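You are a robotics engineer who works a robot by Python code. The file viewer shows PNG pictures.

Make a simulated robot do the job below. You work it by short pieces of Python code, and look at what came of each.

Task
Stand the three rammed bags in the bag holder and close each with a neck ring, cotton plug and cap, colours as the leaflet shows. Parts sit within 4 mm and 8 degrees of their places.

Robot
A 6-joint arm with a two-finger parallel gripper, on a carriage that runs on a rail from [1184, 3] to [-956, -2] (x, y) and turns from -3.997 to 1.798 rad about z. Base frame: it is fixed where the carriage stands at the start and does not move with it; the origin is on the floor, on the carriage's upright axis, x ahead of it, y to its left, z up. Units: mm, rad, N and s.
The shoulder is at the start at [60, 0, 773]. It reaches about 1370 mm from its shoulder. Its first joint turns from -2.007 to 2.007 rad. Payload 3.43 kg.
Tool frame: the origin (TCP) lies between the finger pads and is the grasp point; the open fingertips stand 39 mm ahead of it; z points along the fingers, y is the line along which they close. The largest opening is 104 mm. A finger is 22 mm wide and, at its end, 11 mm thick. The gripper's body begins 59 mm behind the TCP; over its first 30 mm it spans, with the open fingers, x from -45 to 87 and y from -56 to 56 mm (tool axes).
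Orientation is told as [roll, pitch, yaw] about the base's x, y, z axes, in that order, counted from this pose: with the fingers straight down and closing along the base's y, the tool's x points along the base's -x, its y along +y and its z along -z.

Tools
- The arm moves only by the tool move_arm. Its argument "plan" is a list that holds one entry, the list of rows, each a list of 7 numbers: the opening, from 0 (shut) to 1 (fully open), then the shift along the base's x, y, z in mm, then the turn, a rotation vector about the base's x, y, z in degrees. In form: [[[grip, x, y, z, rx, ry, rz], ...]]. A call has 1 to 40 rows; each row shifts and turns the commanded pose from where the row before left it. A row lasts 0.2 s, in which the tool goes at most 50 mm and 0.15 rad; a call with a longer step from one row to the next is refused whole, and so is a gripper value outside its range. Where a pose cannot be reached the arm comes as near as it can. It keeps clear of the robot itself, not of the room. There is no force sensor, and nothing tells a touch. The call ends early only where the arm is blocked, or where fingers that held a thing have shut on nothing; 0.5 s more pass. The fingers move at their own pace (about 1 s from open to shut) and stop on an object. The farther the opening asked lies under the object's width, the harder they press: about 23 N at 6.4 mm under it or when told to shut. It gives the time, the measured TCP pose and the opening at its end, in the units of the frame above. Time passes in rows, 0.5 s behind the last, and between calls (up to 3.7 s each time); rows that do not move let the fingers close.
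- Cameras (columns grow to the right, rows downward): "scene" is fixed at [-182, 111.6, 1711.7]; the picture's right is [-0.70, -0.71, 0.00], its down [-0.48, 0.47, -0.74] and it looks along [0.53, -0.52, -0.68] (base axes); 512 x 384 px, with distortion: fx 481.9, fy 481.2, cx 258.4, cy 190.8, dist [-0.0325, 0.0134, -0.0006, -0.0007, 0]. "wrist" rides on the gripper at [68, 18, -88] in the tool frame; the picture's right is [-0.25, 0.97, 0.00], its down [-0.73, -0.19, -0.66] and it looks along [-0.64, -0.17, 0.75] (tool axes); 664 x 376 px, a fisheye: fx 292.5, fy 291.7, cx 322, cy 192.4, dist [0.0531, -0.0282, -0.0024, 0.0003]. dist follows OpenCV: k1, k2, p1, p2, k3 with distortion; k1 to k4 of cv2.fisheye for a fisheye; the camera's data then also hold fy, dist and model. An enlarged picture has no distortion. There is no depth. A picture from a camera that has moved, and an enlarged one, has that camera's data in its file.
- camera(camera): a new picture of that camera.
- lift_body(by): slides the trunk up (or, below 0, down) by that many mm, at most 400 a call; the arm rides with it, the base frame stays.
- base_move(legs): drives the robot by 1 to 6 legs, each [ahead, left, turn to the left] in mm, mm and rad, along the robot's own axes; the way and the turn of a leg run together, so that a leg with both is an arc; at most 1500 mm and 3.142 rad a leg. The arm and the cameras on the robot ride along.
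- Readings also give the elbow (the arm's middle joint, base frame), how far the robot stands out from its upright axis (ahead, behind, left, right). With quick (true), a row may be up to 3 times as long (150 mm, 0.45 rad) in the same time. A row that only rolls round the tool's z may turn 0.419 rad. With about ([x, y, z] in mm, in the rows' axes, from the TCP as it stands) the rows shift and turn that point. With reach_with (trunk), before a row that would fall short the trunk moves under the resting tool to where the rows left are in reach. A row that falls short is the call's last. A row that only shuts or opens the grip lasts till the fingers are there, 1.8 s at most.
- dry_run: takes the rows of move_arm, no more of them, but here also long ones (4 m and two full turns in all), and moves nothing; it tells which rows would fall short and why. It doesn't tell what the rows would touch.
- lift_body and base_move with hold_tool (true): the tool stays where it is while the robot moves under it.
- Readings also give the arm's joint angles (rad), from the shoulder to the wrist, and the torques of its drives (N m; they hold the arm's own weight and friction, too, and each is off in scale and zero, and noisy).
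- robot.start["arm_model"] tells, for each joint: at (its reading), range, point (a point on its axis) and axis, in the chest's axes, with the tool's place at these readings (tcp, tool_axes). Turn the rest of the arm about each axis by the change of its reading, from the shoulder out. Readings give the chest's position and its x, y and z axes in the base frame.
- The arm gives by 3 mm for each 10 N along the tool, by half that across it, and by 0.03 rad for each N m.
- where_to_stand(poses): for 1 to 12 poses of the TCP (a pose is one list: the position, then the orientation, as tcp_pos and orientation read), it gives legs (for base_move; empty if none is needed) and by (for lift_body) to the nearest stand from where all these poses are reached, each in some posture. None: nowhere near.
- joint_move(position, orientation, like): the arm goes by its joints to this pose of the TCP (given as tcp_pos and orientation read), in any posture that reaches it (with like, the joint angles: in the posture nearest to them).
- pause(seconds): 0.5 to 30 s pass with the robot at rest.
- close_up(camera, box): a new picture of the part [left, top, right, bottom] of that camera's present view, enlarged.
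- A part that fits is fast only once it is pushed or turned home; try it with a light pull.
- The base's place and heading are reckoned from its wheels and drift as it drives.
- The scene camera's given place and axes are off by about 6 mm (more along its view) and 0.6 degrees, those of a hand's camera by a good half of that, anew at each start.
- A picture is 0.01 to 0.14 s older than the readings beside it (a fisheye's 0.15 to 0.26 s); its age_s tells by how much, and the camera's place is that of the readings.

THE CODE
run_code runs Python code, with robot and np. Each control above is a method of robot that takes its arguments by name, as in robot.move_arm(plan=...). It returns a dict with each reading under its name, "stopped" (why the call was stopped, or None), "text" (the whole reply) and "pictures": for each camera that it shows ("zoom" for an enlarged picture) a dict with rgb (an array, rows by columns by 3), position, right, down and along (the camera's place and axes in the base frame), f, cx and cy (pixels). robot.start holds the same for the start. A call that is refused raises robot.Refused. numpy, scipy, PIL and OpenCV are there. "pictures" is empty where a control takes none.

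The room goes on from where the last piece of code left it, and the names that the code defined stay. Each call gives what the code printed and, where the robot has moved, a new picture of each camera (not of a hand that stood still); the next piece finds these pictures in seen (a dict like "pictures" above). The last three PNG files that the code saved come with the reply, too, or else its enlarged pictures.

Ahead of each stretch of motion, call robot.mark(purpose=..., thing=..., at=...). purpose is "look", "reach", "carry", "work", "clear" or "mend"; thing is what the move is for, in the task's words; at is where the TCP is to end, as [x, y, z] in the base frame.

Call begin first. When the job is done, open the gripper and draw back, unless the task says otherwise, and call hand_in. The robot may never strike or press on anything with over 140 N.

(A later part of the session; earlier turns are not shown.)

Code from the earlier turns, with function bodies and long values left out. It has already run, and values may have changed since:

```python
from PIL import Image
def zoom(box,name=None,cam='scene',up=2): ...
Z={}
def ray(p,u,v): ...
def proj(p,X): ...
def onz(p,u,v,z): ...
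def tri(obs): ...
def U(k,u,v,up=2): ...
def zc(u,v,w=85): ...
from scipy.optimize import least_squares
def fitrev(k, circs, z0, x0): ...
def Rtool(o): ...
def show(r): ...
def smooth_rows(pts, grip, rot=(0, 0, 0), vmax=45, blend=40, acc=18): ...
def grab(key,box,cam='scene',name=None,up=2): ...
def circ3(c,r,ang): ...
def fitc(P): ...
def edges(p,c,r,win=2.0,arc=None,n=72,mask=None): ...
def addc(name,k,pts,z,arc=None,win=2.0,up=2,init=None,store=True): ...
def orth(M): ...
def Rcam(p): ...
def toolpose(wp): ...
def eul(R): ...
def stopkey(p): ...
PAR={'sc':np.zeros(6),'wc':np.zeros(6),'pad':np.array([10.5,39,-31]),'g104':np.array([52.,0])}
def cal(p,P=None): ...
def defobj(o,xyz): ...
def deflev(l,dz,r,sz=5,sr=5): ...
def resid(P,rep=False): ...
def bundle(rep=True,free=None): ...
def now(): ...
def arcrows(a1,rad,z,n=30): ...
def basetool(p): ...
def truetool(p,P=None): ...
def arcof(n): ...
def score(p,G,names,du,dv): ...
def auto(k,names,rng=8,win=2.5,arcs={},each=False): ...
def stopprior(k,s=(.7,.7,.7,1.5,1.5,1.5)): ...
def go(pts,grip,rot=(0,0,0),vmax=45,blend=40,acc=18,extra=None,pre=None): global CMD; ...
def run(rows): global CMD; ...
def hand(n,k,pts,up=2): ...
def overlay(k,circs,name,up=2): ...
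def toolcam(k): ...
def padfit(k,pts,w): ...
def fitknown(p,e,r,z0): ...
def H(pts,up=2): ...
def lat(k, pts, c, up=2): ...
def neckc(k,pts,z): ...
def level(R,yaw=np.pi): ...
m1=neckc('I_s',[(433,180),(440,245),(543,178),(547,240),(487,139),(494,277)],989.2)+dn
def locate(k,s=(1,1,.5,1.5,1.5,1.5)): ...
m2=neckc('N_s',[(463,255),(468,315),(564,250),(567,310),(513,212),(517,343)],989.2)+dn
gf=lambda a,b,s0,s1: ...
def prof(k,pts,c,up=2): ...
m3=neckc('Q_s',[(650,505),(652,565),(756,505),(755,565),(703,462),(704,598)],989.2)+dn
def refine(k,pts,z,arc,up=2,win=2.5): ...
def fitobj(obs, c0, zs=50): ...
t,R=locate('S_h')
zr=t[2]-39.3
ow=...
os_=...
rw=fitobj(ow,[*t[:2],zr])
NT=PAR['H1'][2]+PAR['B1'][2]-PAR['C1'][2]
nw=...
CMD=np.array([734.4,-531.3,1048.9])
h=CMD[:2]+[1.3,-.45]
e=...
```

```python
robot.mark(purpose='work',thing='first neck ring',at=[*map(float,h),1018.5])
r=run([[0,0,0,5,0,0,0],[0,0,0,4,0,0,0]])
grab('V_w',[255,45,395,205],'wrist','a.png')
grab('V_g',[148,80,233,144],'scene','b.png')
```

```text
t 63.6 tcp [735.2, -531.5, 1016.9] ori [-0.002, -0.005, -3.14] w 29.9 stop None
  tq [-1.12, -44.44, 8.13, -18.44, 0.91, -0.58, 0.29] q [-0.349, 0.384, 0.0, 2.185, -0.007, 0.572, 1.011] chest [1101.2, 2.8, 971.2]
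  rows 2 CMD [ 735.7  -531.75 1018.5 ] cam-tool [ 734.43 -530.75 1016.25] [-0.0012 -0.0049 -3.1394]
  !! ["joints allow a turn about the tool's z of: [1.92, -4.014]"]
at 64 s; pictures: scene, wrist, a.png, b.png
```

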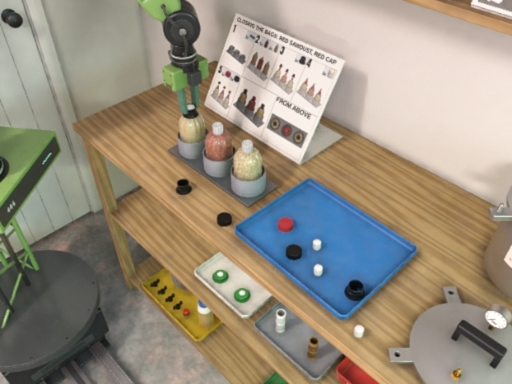

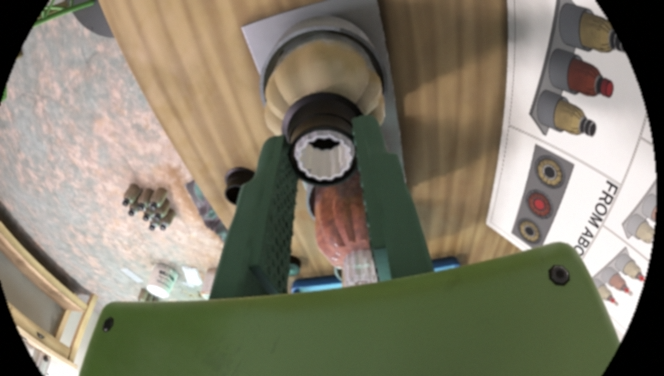

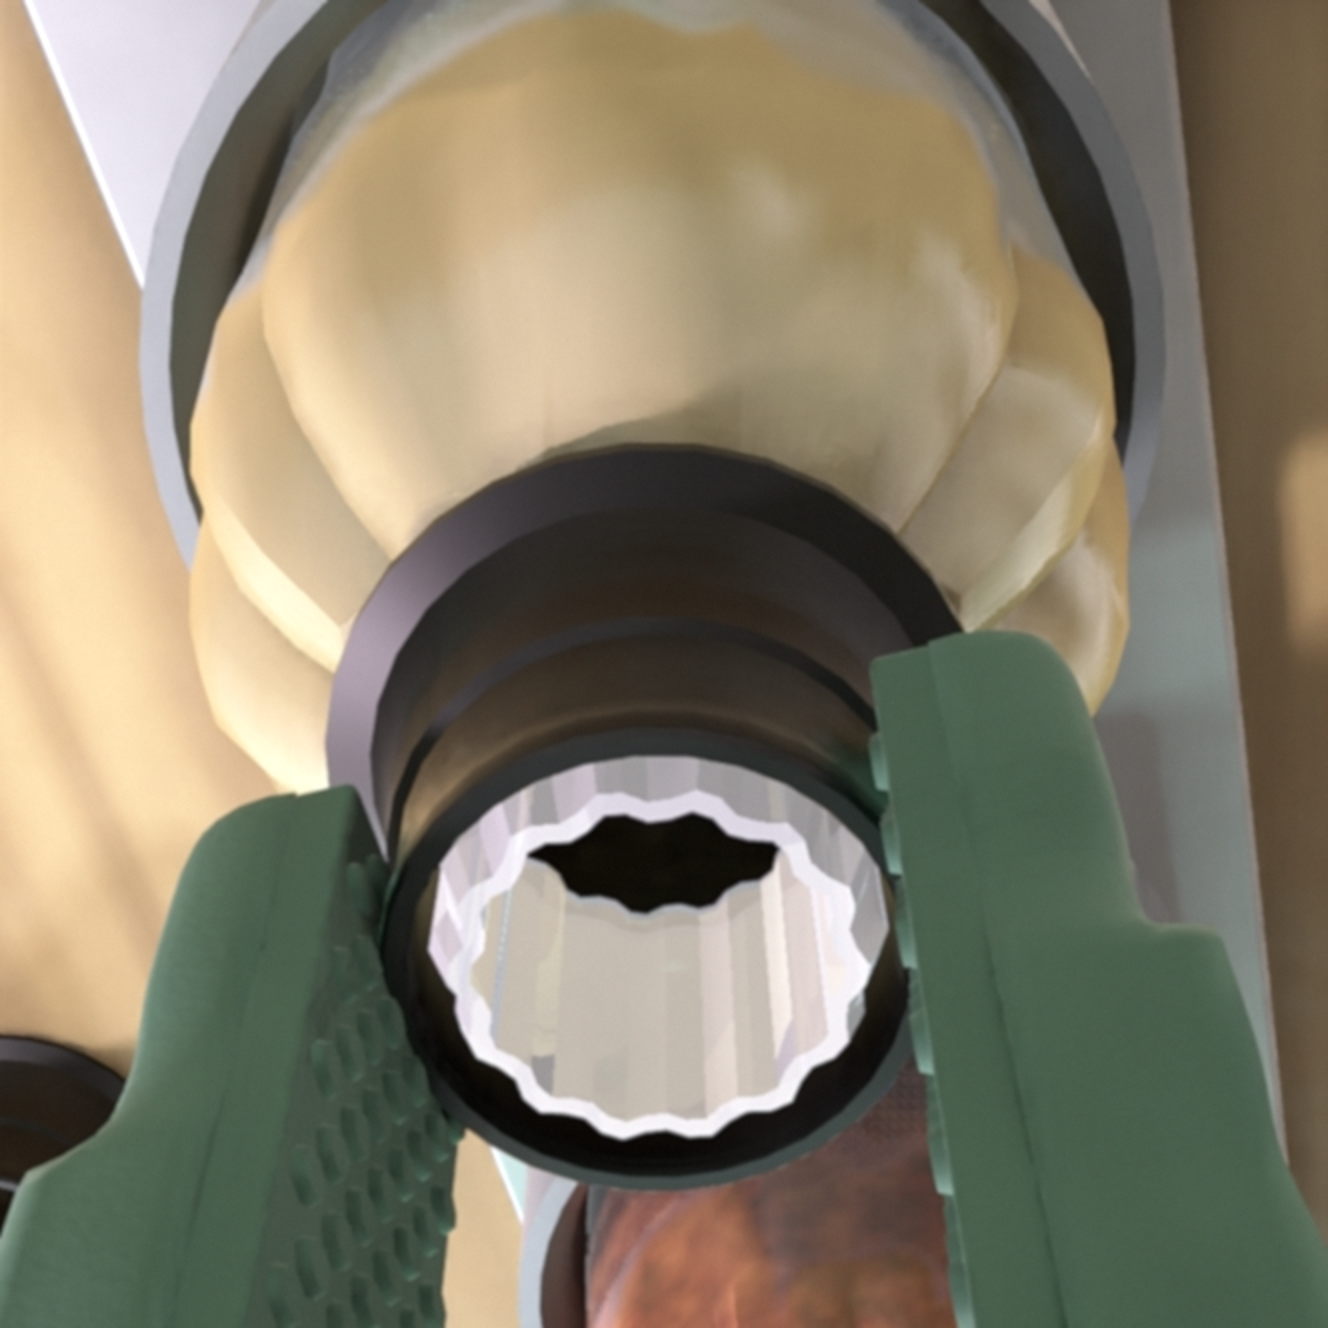

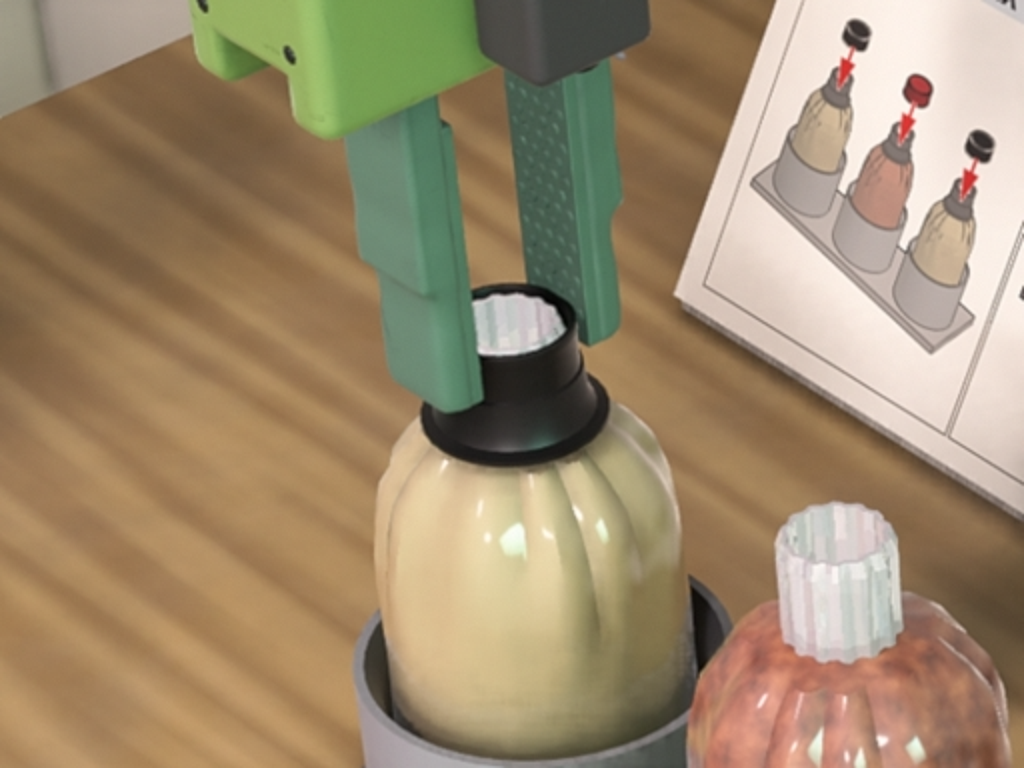

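```python
robot.mark(purpose='clear',thing='first neck ring',at=[733.7,-531,1016])
r=run([[0,-2,.7,-.3,0,0,0],[0,0,0,-2.7,0,0,0],[.48,0,0,0,0,0,0]])
grab('W_w',[255,45,395,205],'wrist'); grab('W_h',[245,0,410,110],'wrist')
CMD=np.array([733.5,-531,1015.8]); p=PAR['R1']
robot.mark(purpose='reach',thing='second neck ring',at=[float(p[0]),float(p[1]),890])
r=go([[733.5,-531,1048],[p[0]+10,p[1],1040],[p[0],p[1],960],[p[0],p[1],912]],.48,blend=[14,60,20],vmax=40,acc=14)
grab('X_w',[255,60,395,200],'wrist','a.png',up=1.5)
grab('X_s',[150,90,255,169],'scene','b.png')
```

```text
t 64.4 tcp [735.0, -530.8, 1014.4] ori [0.0, -0.001, -3.139] w 49.8 stop None
  tq [-1.12, -43.37, 7.76, -16.72, 0.56, -0.84, -0.02] q [-0.346, 0.387, 0.0, 2.185, -0.003, 0.569, 1.002] chest [1101.3, 2.8, 971.4]
  rows 3 CMD [ 733.7  -531.05 1015.5 ] cam-tool [ 734.34 -530.98 1014.49] [-0.0023 -0.0036 -3.1388]
  !! ["joints allow a turn about the tool's z of: [1.92, -4.014]"]
t 67.1 tcp [626.5, -407.9, 911.9] ori [-0.002, -0.001, -3.139] w 49.8 stop None
  tq [-0.23, -48.52, 8.82, -11.81, 0.81, -0.71, 0.03] q [-0.068, 0.515, 0.0, 2.313, -0.007, 0.314, 0.728] chest [1101.2, 2.8, 971.4]
  rows 11 CMD [ 627.59 -407.79  912.  ] cam-tool [ 627.2  -408.51  911.36] [-0.0019 -0.0018 -3.1391]
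  !! ["joints allow a turn about the tool's z of: [2.269, -3.665]"]
at 67 s; pictures: scene, wrist, a.png, b.png
```

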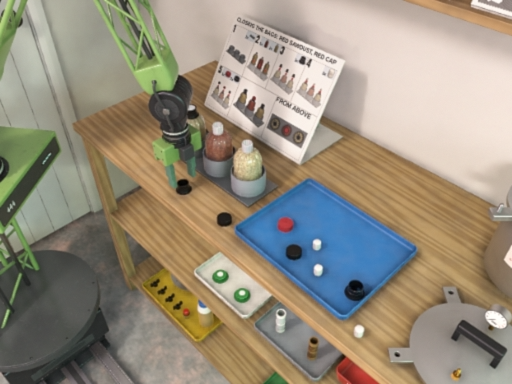

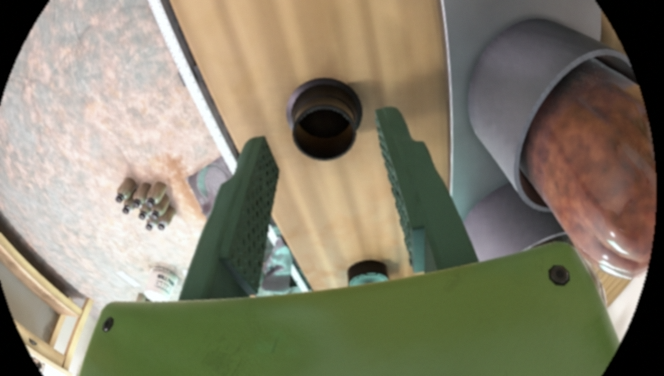

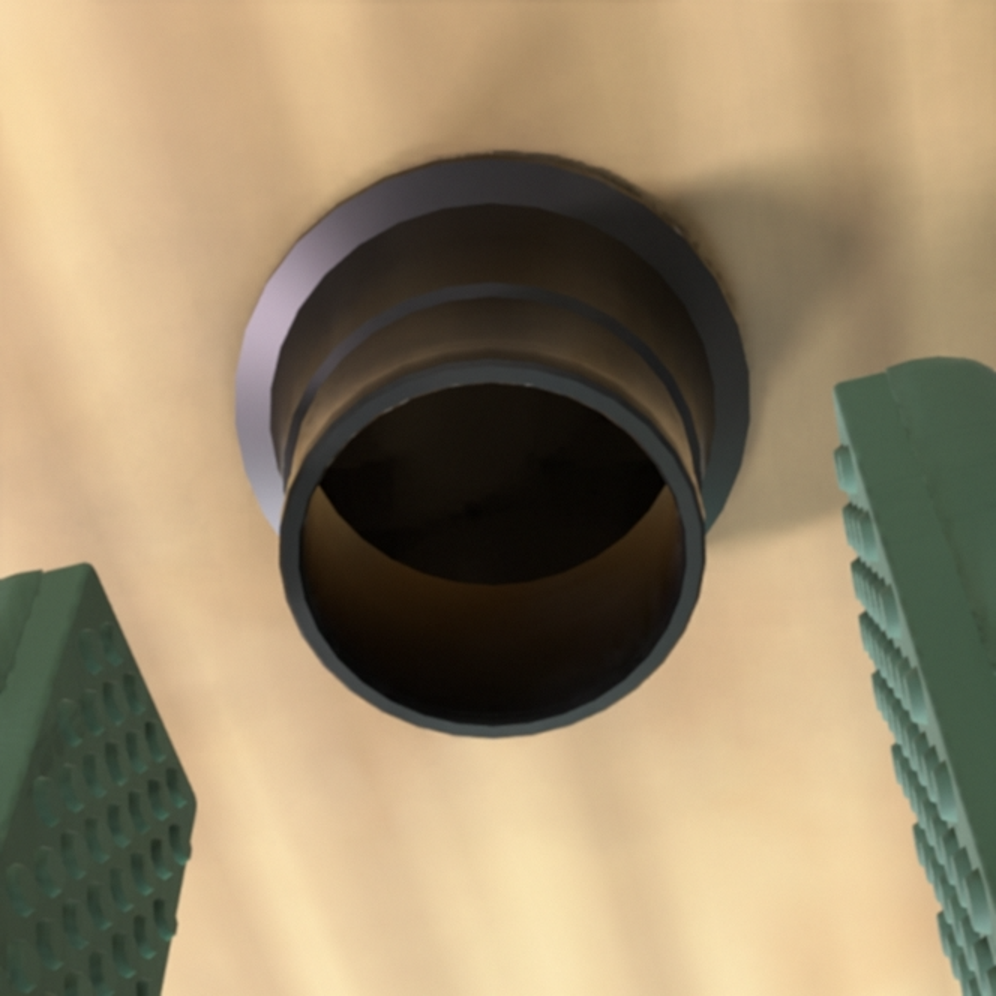

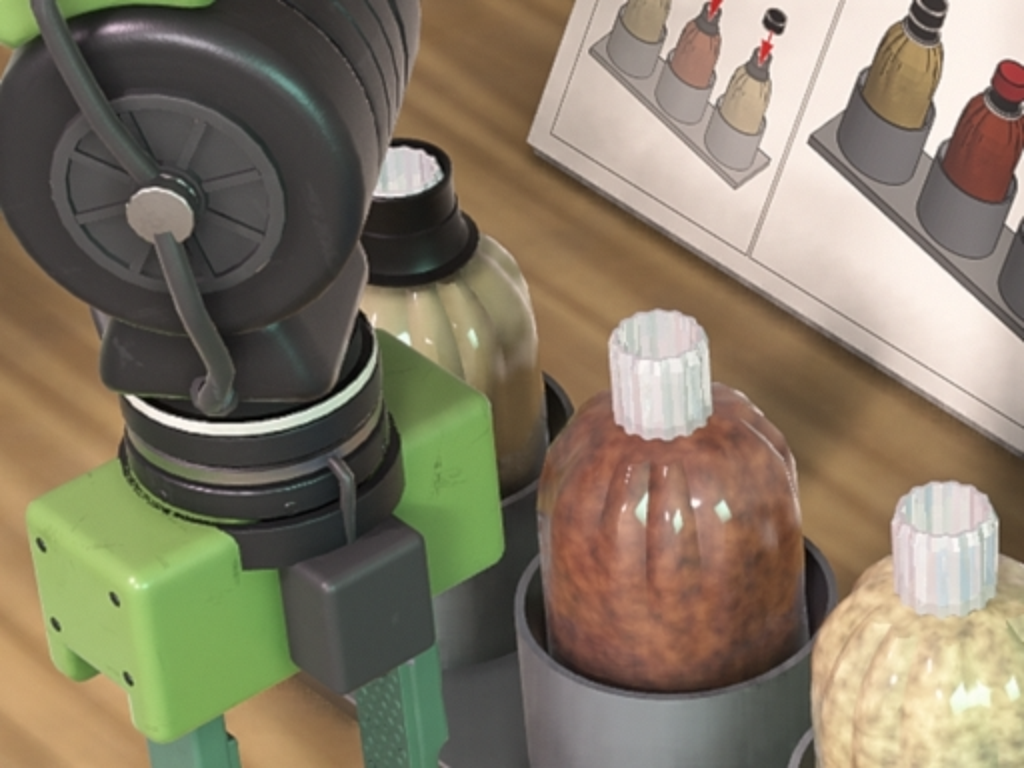

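```python
t,R=truetool(Z['X_w']); zr=850
ow=[('X_w',refine('X_w',[(279,555),(340,683),(495,738),(640,685),(706,545)],zr+24.5,(100,260),1.5),24.5,15.68),('X_w',refine('X_w',[(235,400),(300,238),(500,152),(690,240),(750,390)],zr+.5,(-90,90),1.5),.5,21.3)]
c,rms=fitobj(ow,[*t[:2],zr],1); d=c-t; print(c,rms,'rel',d); assert np.abs(d[:2]).max()<4 and abs(d[2]+61.8)<2
tg=CMD+d+[0,0,40.2]
robot.mark(purpose='reach',thing='second neck ring',at=list(map(float,tg)))
r=go([tg],.48,vmax=12,acc=8,extra=[[0,0,0,0,0,0,0]])
assert 28<r['gripper_width']<34
n=m2+[1.2,-.3]
robot.mark(purpose='carry',thing='second neck ring',at=[*map(float,n),1016])
r=go([[tg[0],tg[1],1062],[*n,1062],[*n,1049]],0,blend=[70,12],vmax=42,acc=13)
grab('Y_w',[255,45,395,205],'wrist','a.png')
grab('Y_g',[174,85,259,149],'scene','b.png')
```

```text
[ 626.45 -408.01  850.95] 0.07 rel [ -0.22   0.04 -60.81]
t 68.7 tcp [627.4, -407.4, 891.4] ori [-0.002, -0.001, -3.139] w 30.8 stop None
  tq [-1.07, -47.06, 8.89, -13.7, 0.71, -0.57, 0.12] q [-0.068, 0.548, 0.0, 2.323, -0.007, 0.271, 0.73] chest [1101.2, 2.8, 971.4]
  rows 4 CMD [ 627.37 -407.75  891.39] cam-tool [ 627.26 -408.06  891.27] [-0.0026 -0.0033 -3.1389]
  !! ["joints allow a turn about the tool's z of: [2.269, -3.665]"]
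t 71.1 tcp [622.6, -530.8, 1049.5] ori [-0.002, -0.001, -3.139] w 30.8 stop None
  tq [-0.57, -45.5, 9.71, -18.1, 0.82, -0.82, -0.04] q [-0.204, 0.419, 0.0, 2.014, -0.003, 0.709, 0.86] chest [1101.2, 2.7, 971.4]
  rows 10 CMD [ 622.35 -531.54 1049.  ] cam-tool [ 622.59 -531.04 1047.62] [-0.0006 -0.0015 -3.1372]
  !! ["joints allow a turn about the tool's z of: [2.094, -3.84]"]
at 71 s; pictures: scene, wrist, a.png, b.png
```

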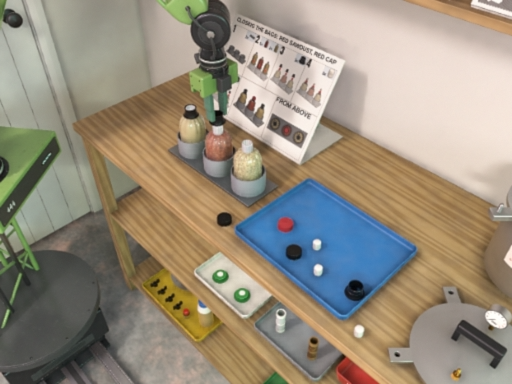

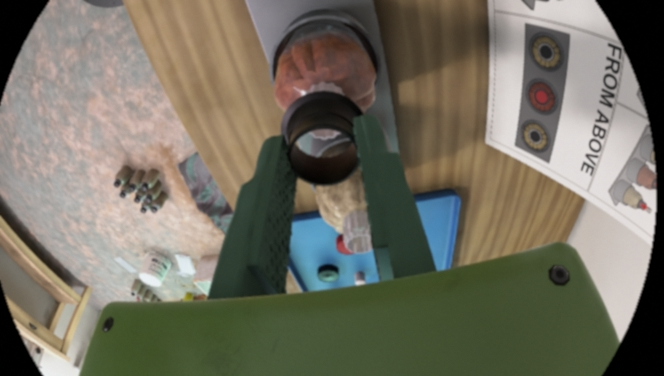

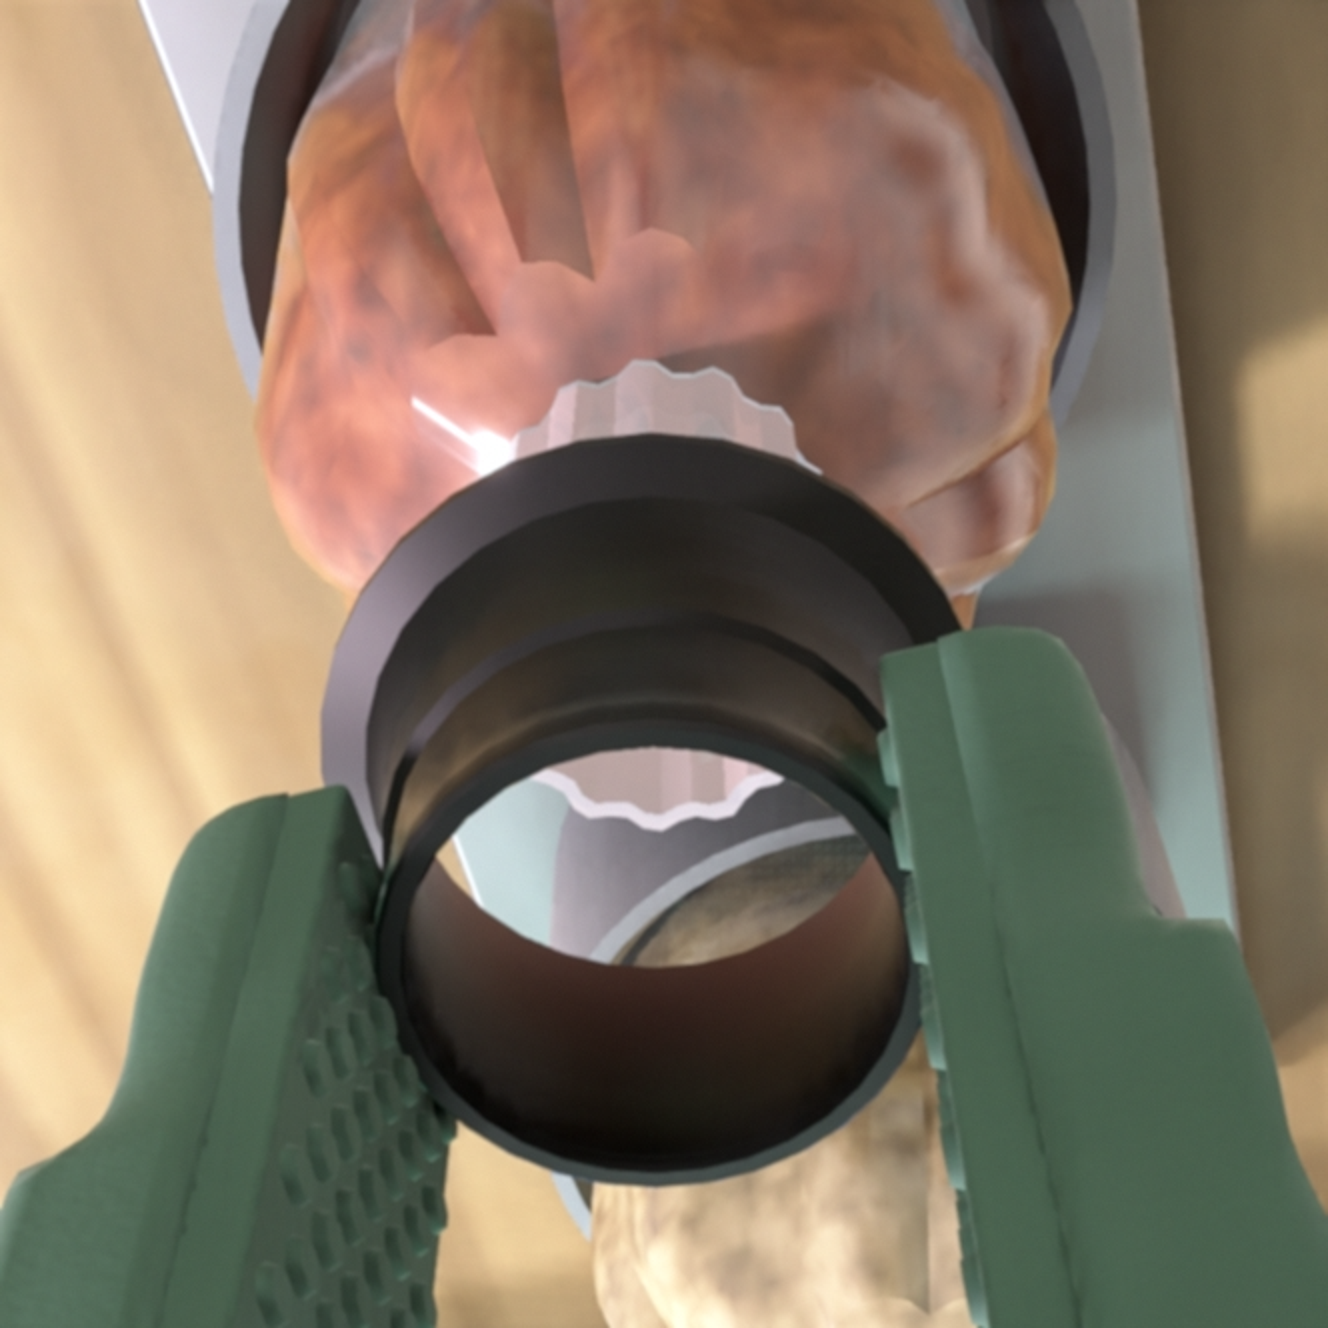

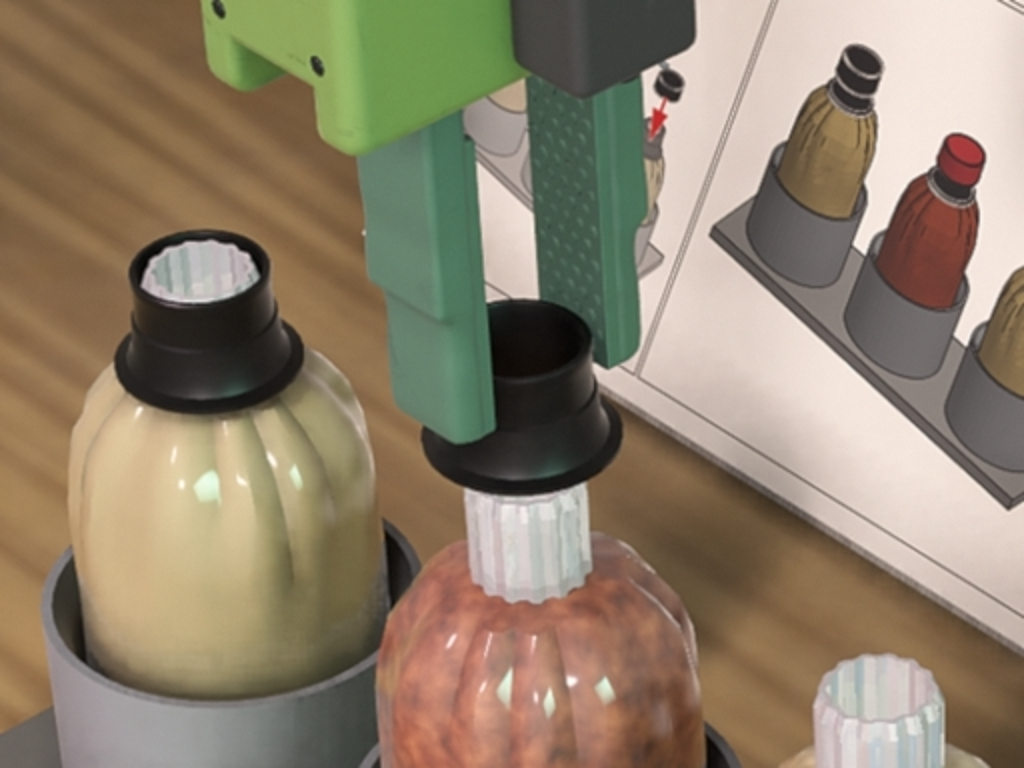

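```python
t,R=truetool(Z['Y_w']); zr=t[2]-40
ow=[('Y_w',refine('Y_w',[(470,1132),(560,1174),(655,1186),(780,1160),(880,1090)],zr+24.5,(130,230)),24.5,15.85),('Y_w',refine('Y_w',[(321,740),(395,548),(650,433),(880,515),(950,600)],zr+.5,(-65,65)),.5,21.4)]
rw=fitobj(ow,[*t[:2],zr],.5); print('ring',rw,R.T@(rw[0]-t))
nw=[('Y_w',H([(585,816),(657,830),(730,816)]),0,12.04),('Y_w',H([(568,385),(643,360),(718,368),(778,407)]),-23.7,13.33)]
nk=fitobj(nw,[*n,NT],.3); print('neck',nk, 'cup',PAR['H2'])
l=lat('Y_g',[(421,440),(623,433),(465,510),(589,505),(469,565),(592,562)],n).reshape(-1,2).mean(1); d=nk[0]-rw[0]; print(d,'lat',d[:2]@[-.625,-.78],l[1:].mean()-l[0])
assert np.linalg.norm(d[:2])<3
h=CMD[:2]+d[:2]; zs=CMD[2]+d[2]-24.3
robot.mark(purpose='work',thing='second neck ring',at=[*map(float,h),float(zs)])
r=go([[*h,1042],[*h,zs-6]],0,vmax=6,acc=4,blend=3)
grab('Z_w',[255,45,395,205],'wrist','a.png',up=1.5); grab('Z_g',[174,97,259,161],'scene','b.png')
r=run([[0,0,0,5.5,0,0,0],[0,0,0,4.5,0,0,0]])
grab('Z2_w',[255,45,395,205],'wrist'); grab('Z2_g',[174,97,259,161],'scene','c.png')
def side(ks,name,up=1): 
    im=Image.fromarray(np.hstack([Z[k]['rgb'] for k in ks])); im.resize((int(im.width*up),int(im.height*up)),Image.BICUBIC).save(name)
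side(['Z_w','Z2_w'],'a.png')
```

```text
ring (array([ 622.99, -530.73, 1009.46]), np.float64(0.07)) [ 0.44 -0.08 39.57]
neck (array([ 623.47, -531.17,  999.6 ]), np.float64(0.24)) cup [ 622.52 -531.86  860.33]
[ 0.48 -0.44 -9.86] lat 0.04256114966821714 -0.0007512981339914404
t 72.8 tcp [623.2, -531.1, 1015.6] ori [-0.001, -0.005, -3.14] w 30.8 stop None
  tq [-4.29, -36.48, 7.61, -13.34, 1.03, -1.02, 0.05] q [-0.204, 0.456, 0.0, 2.046, -0.007, 0.637, 0.862] chest [1101.3, 4.0, 970.1]
  rows 8 CMD [ 622.83 -531.98 1008.84] cam-tool [ 621.97 -531.38 1015.1 ] [-0.0001 -0.0058 -3.1403]
  !! ["joints allow a turn about the tool's z of: [2.094, -3.84]"]
t 73.5 tcp [623.8, -532.3, 1016.9] ori [-0.003, -0.002, -3.14] w 30.8 stop None
  tq [-1.65, -49.36, 9.27, -18.76, 0.78, -0.67, 0.25] q [-0.204, 0.452, 0.0, 2.044, -0.003, 0.646, 0.86] chest [1100.4, 1.9, 970.6]
  rows 2 CMD [ 622.83 -531.98 1018.84] cam-tool [ 624.12 -532.59 1017.32] [-0.0023 -0.0026 -3.1388]
  !! ["joints allow a turn about the tool's z of: [2.094, -3.84]"]
at 74 s; pictures: scene, wrist, b.png, c.png, a.png
```

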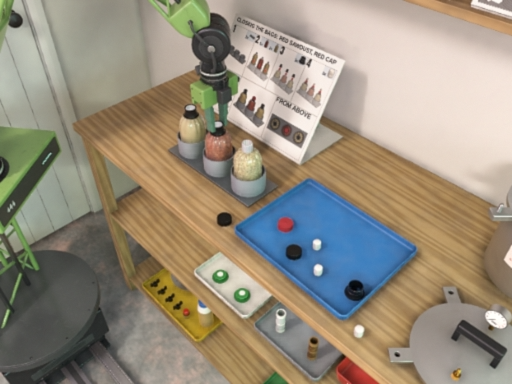

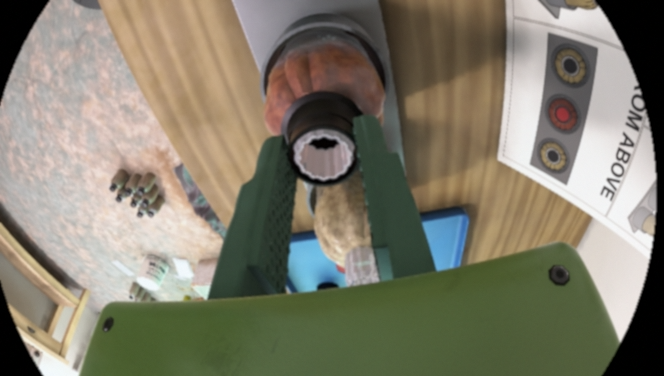

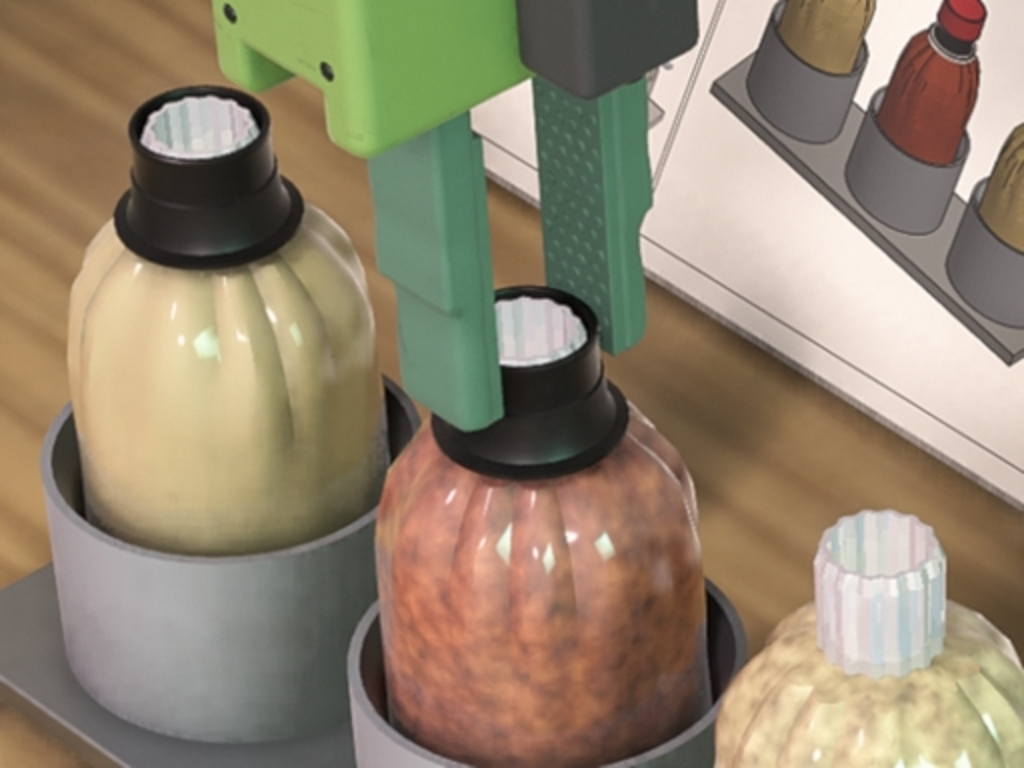

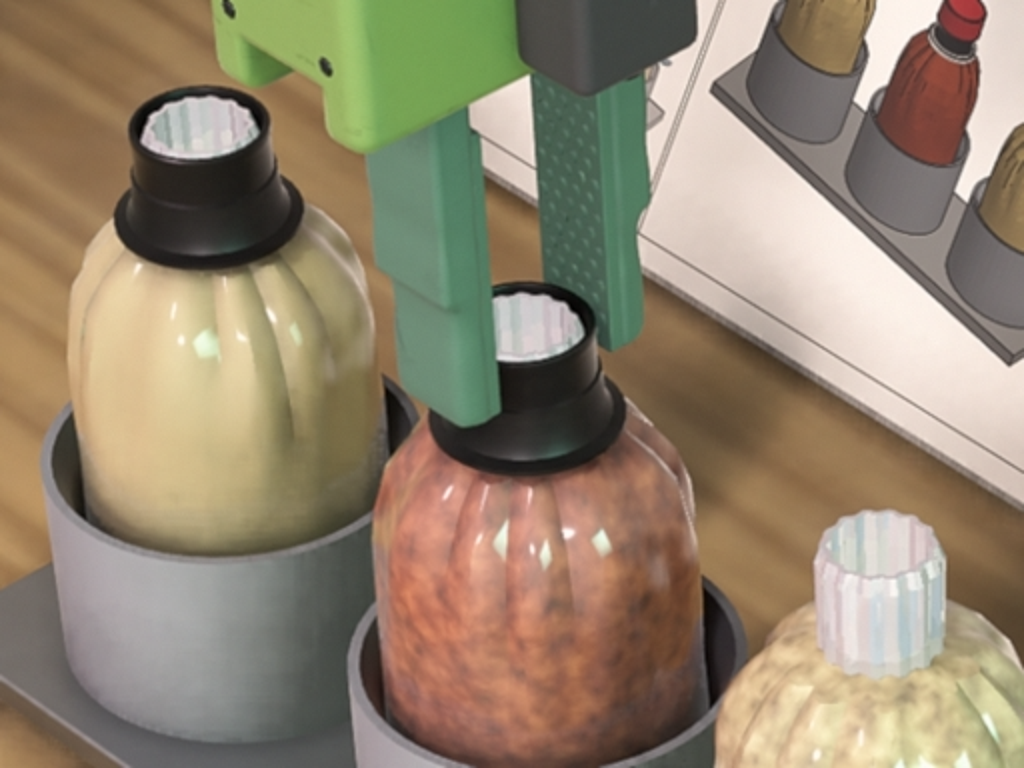

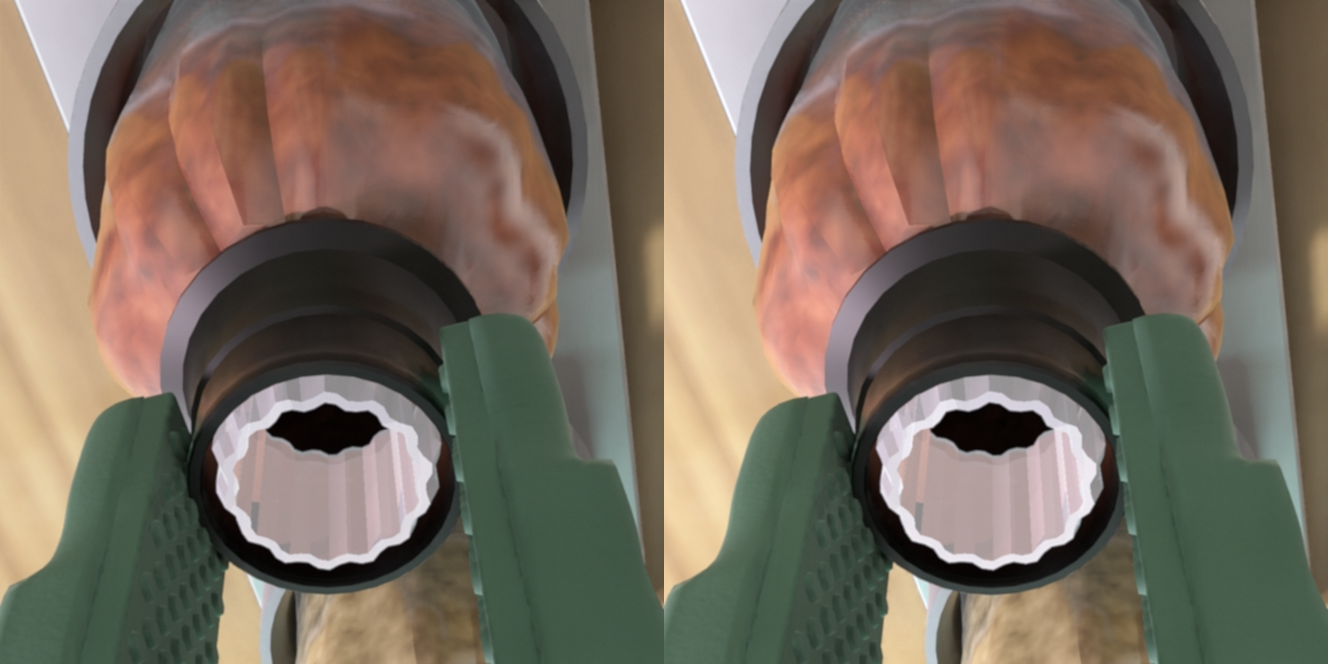

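```python
robot.mark(purpose='clear',thing='second neck ring',at=[622.5,-532,1016])
r=run([[0,-.5,-.3,-3,0,0,0],[.48,0,0,0,0,0,0]])
p=PAR['R3']
robot.mark(purpose='reach',thing='third neck ring',at=[float(p[0]),float(p[1]),894])
r=go([[*CMD[:2],1048],[440,-505,1040],[p[0],p[1],985],[p[0],p[1],916]],.48,blend=[16,60,45],vmax=48,acc=15)
grab('a_w',[255,60,395,200],'wrist','a.png',up=1.5)
grab('a_s',[165,92,270,171],'scene','b.png')
```

```text
t 74.4 tcp [623.2, -533.6, 1018.9] ori [-0.004, -0.002, -3.14] w 48.3 stop None
  tq [0.08, -41.21, 8.64, -14.23, 0.37, -0.44, 0.07] q [-0.204, 0.454, 0.0, 2.039, -0.005, 0.651, 0.864] chest [1100.5, 2.1, 971.0]
  rows 2 CMD [ 622.33 -532.28 1015.84] cam-tool [ 623.09 -532.96 1017.87] [-0.0027 -0.0018 -3.1387]
  !! ["joints allow a turn about the tool's z of: [2.094, -3.84]"]
t 78.1 tcp [112.6, -462.1, 913.9] ori [-0.003, -0.002, -3.14] w 49.7 stop None
  tq [-1.67, -78.83, 9.71, -20.48, 0.5, -0.9, 0.09] q [0.227, 1.0, 0.0, 1.063, -0.002, 1.079, 0.428] chest [1100.4, 2.0, 970.9]
  rows 16 CMD [ 112.26 -462.74  916.  ] cam-tool [ 113.05 -463.03  913.31] [-0.0016 -0.0012 -3.1391]
  !! ["joints allow a turn about the tool's z of: [2.443, -3.316]"]
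at 78 s; pictures: scene, wrist, a.png, b.png
```

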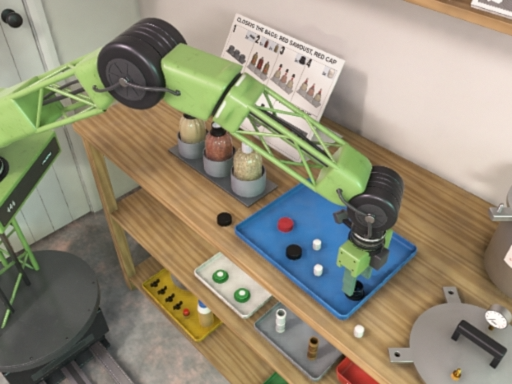

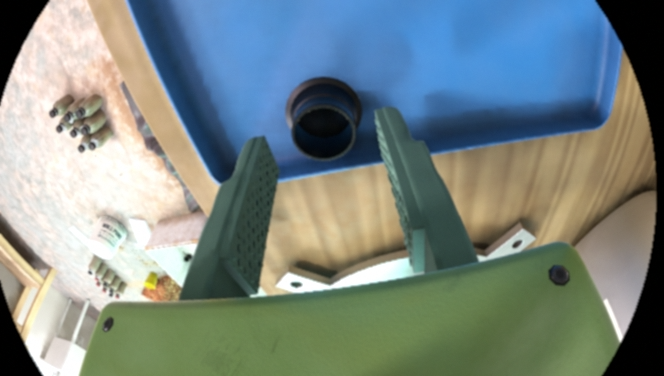

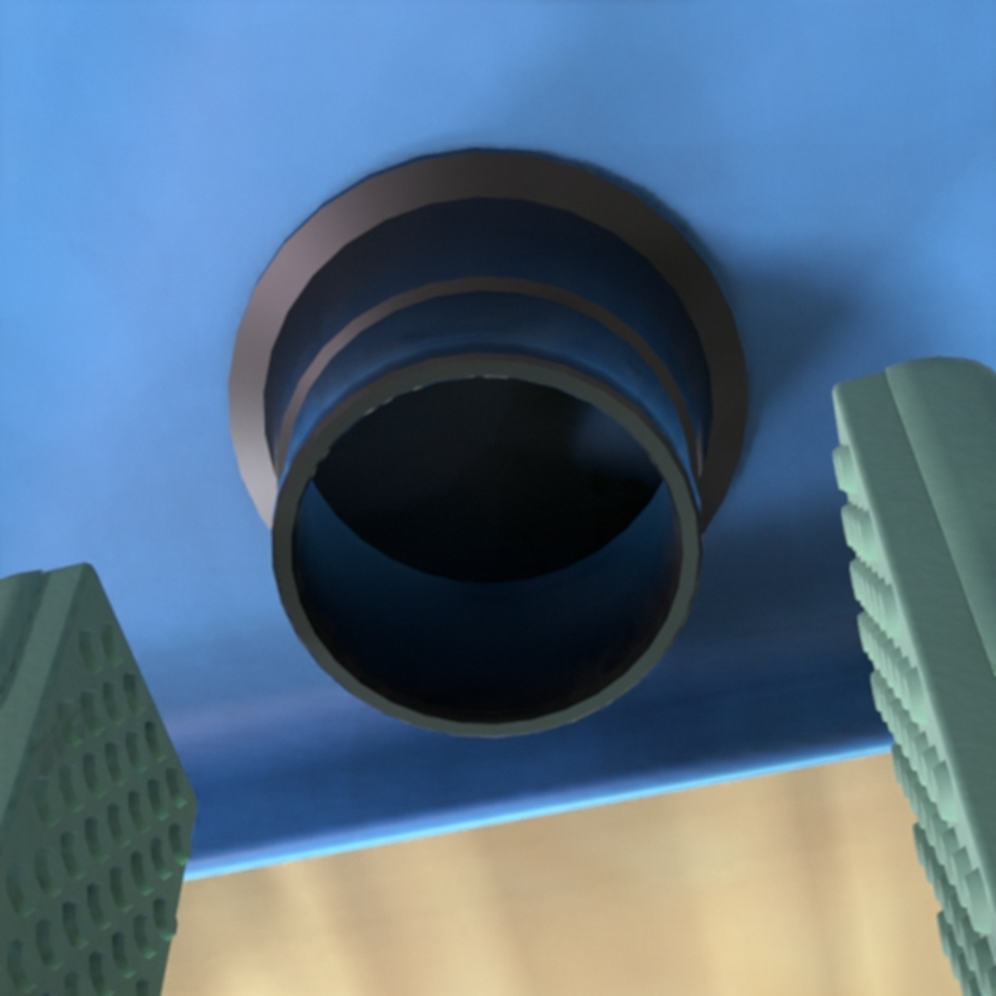

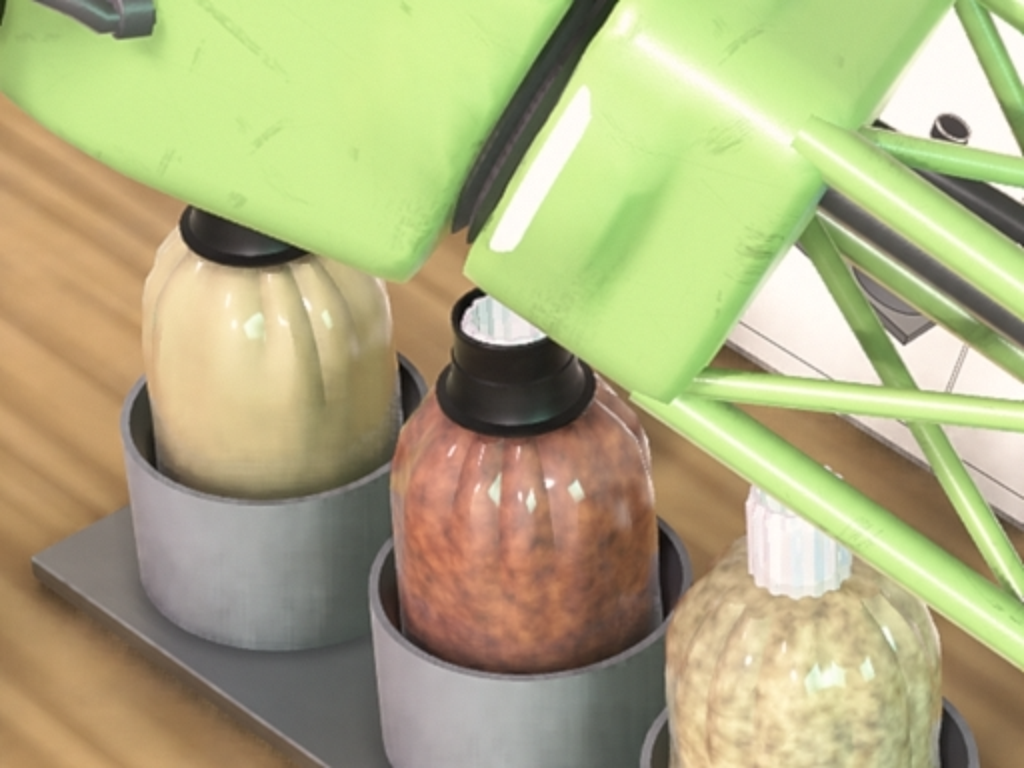

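```python
t,R=truetool(Z['a_w']); zr=854
ow=[('a_w',refine('a_w',[(272,550),(335,683),(490,738),(635,685),(703,540)],zr+24.5,(100,260),1.5),24.5,15.75),('a_w',refine('a_w',[(229,400),(296,233),(490,148),(688,235),(748,385)],zr+.5,(-90,90),1.5),.5,21.35)]
c,rms=fitobj(ow,[*t[:2],zr],.5); d=c-t; print(c,rms,'rel',d); assert np.abs(d[:2]).max()<4 and abs(d[2]+60)<2
tg=CMD+d+[0,0,40.3]
robot.mark(purpose='reach',thing='third neck ring',at=list(map(float,tg)))
r=go([tg],.48,vmax=12,acc=8,extra=[[0,0,0,0,0,0,0]])
assert 28<r['gripper_width']<34
n=m3+[.8,-.3]
robot.mark(purpose='carry',thing='third neck ring',at=[*map(float,n),1016])
r=go([[tg[0],tg[1],970],[420,-517,1066],[*n,1064],[*n,1049]],0,blend=[50,60,14],vmax=46,acc=13)
grab('b_w',[255,45,395,205],'wrist','a.png')
grab('b_g',[205,104,290,168],'scene','b.png')
```

```text
[ 113.29 -462.12  853.84] 0.06 rel [  0.58   0.22 -59.91]
t 79.7 tcp [113.4, -462.3, 895.3] ori [-0.003, -0.002, -3.14] w 30.7 stop None
  tq [-0.89, -76.75, 10.38, -23.12, 0.92, -0.81, 0.2] q [0.227, 1.012, 0.0, 1.079, -0.002, 1.051, 0.428] chest [1100.3, 2.0, 970.9]
  rows 4 CMD [ 112.84 -462.53  896.39] cam-tool [ 113.38 -463.28  895.13] [-0.0002 -0.0019 -3.1387]
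  !! ["joints allow a turn about the tool's z of: [2.443, -3.316]"]
t 83.1 tcp [516.1, -533.5, 1047.6] ori [-0.003, -0.002, -3.14] w 30.7 stop None
  tq [0.12, -52.77, 8.8, -19.2, 0.67, -0.87, 0.32] q [-0.094, 0.504, 0.0, 1.845, -0.003, 0.792, 0.75] chest [1100.4, 1.9, 970.9]
  rows 15 CMD [ 514.34 -532.85 1049.  ] cam-tool [ 515.01 -533.82 1047.25] [-0.0018 -0.0017 -3.1389]
  !! ["joints allow a turn about the tool's z of: [2.269, -3.665]"]
at 83 s; pictures: scene, wrist, a.png, b.png
```

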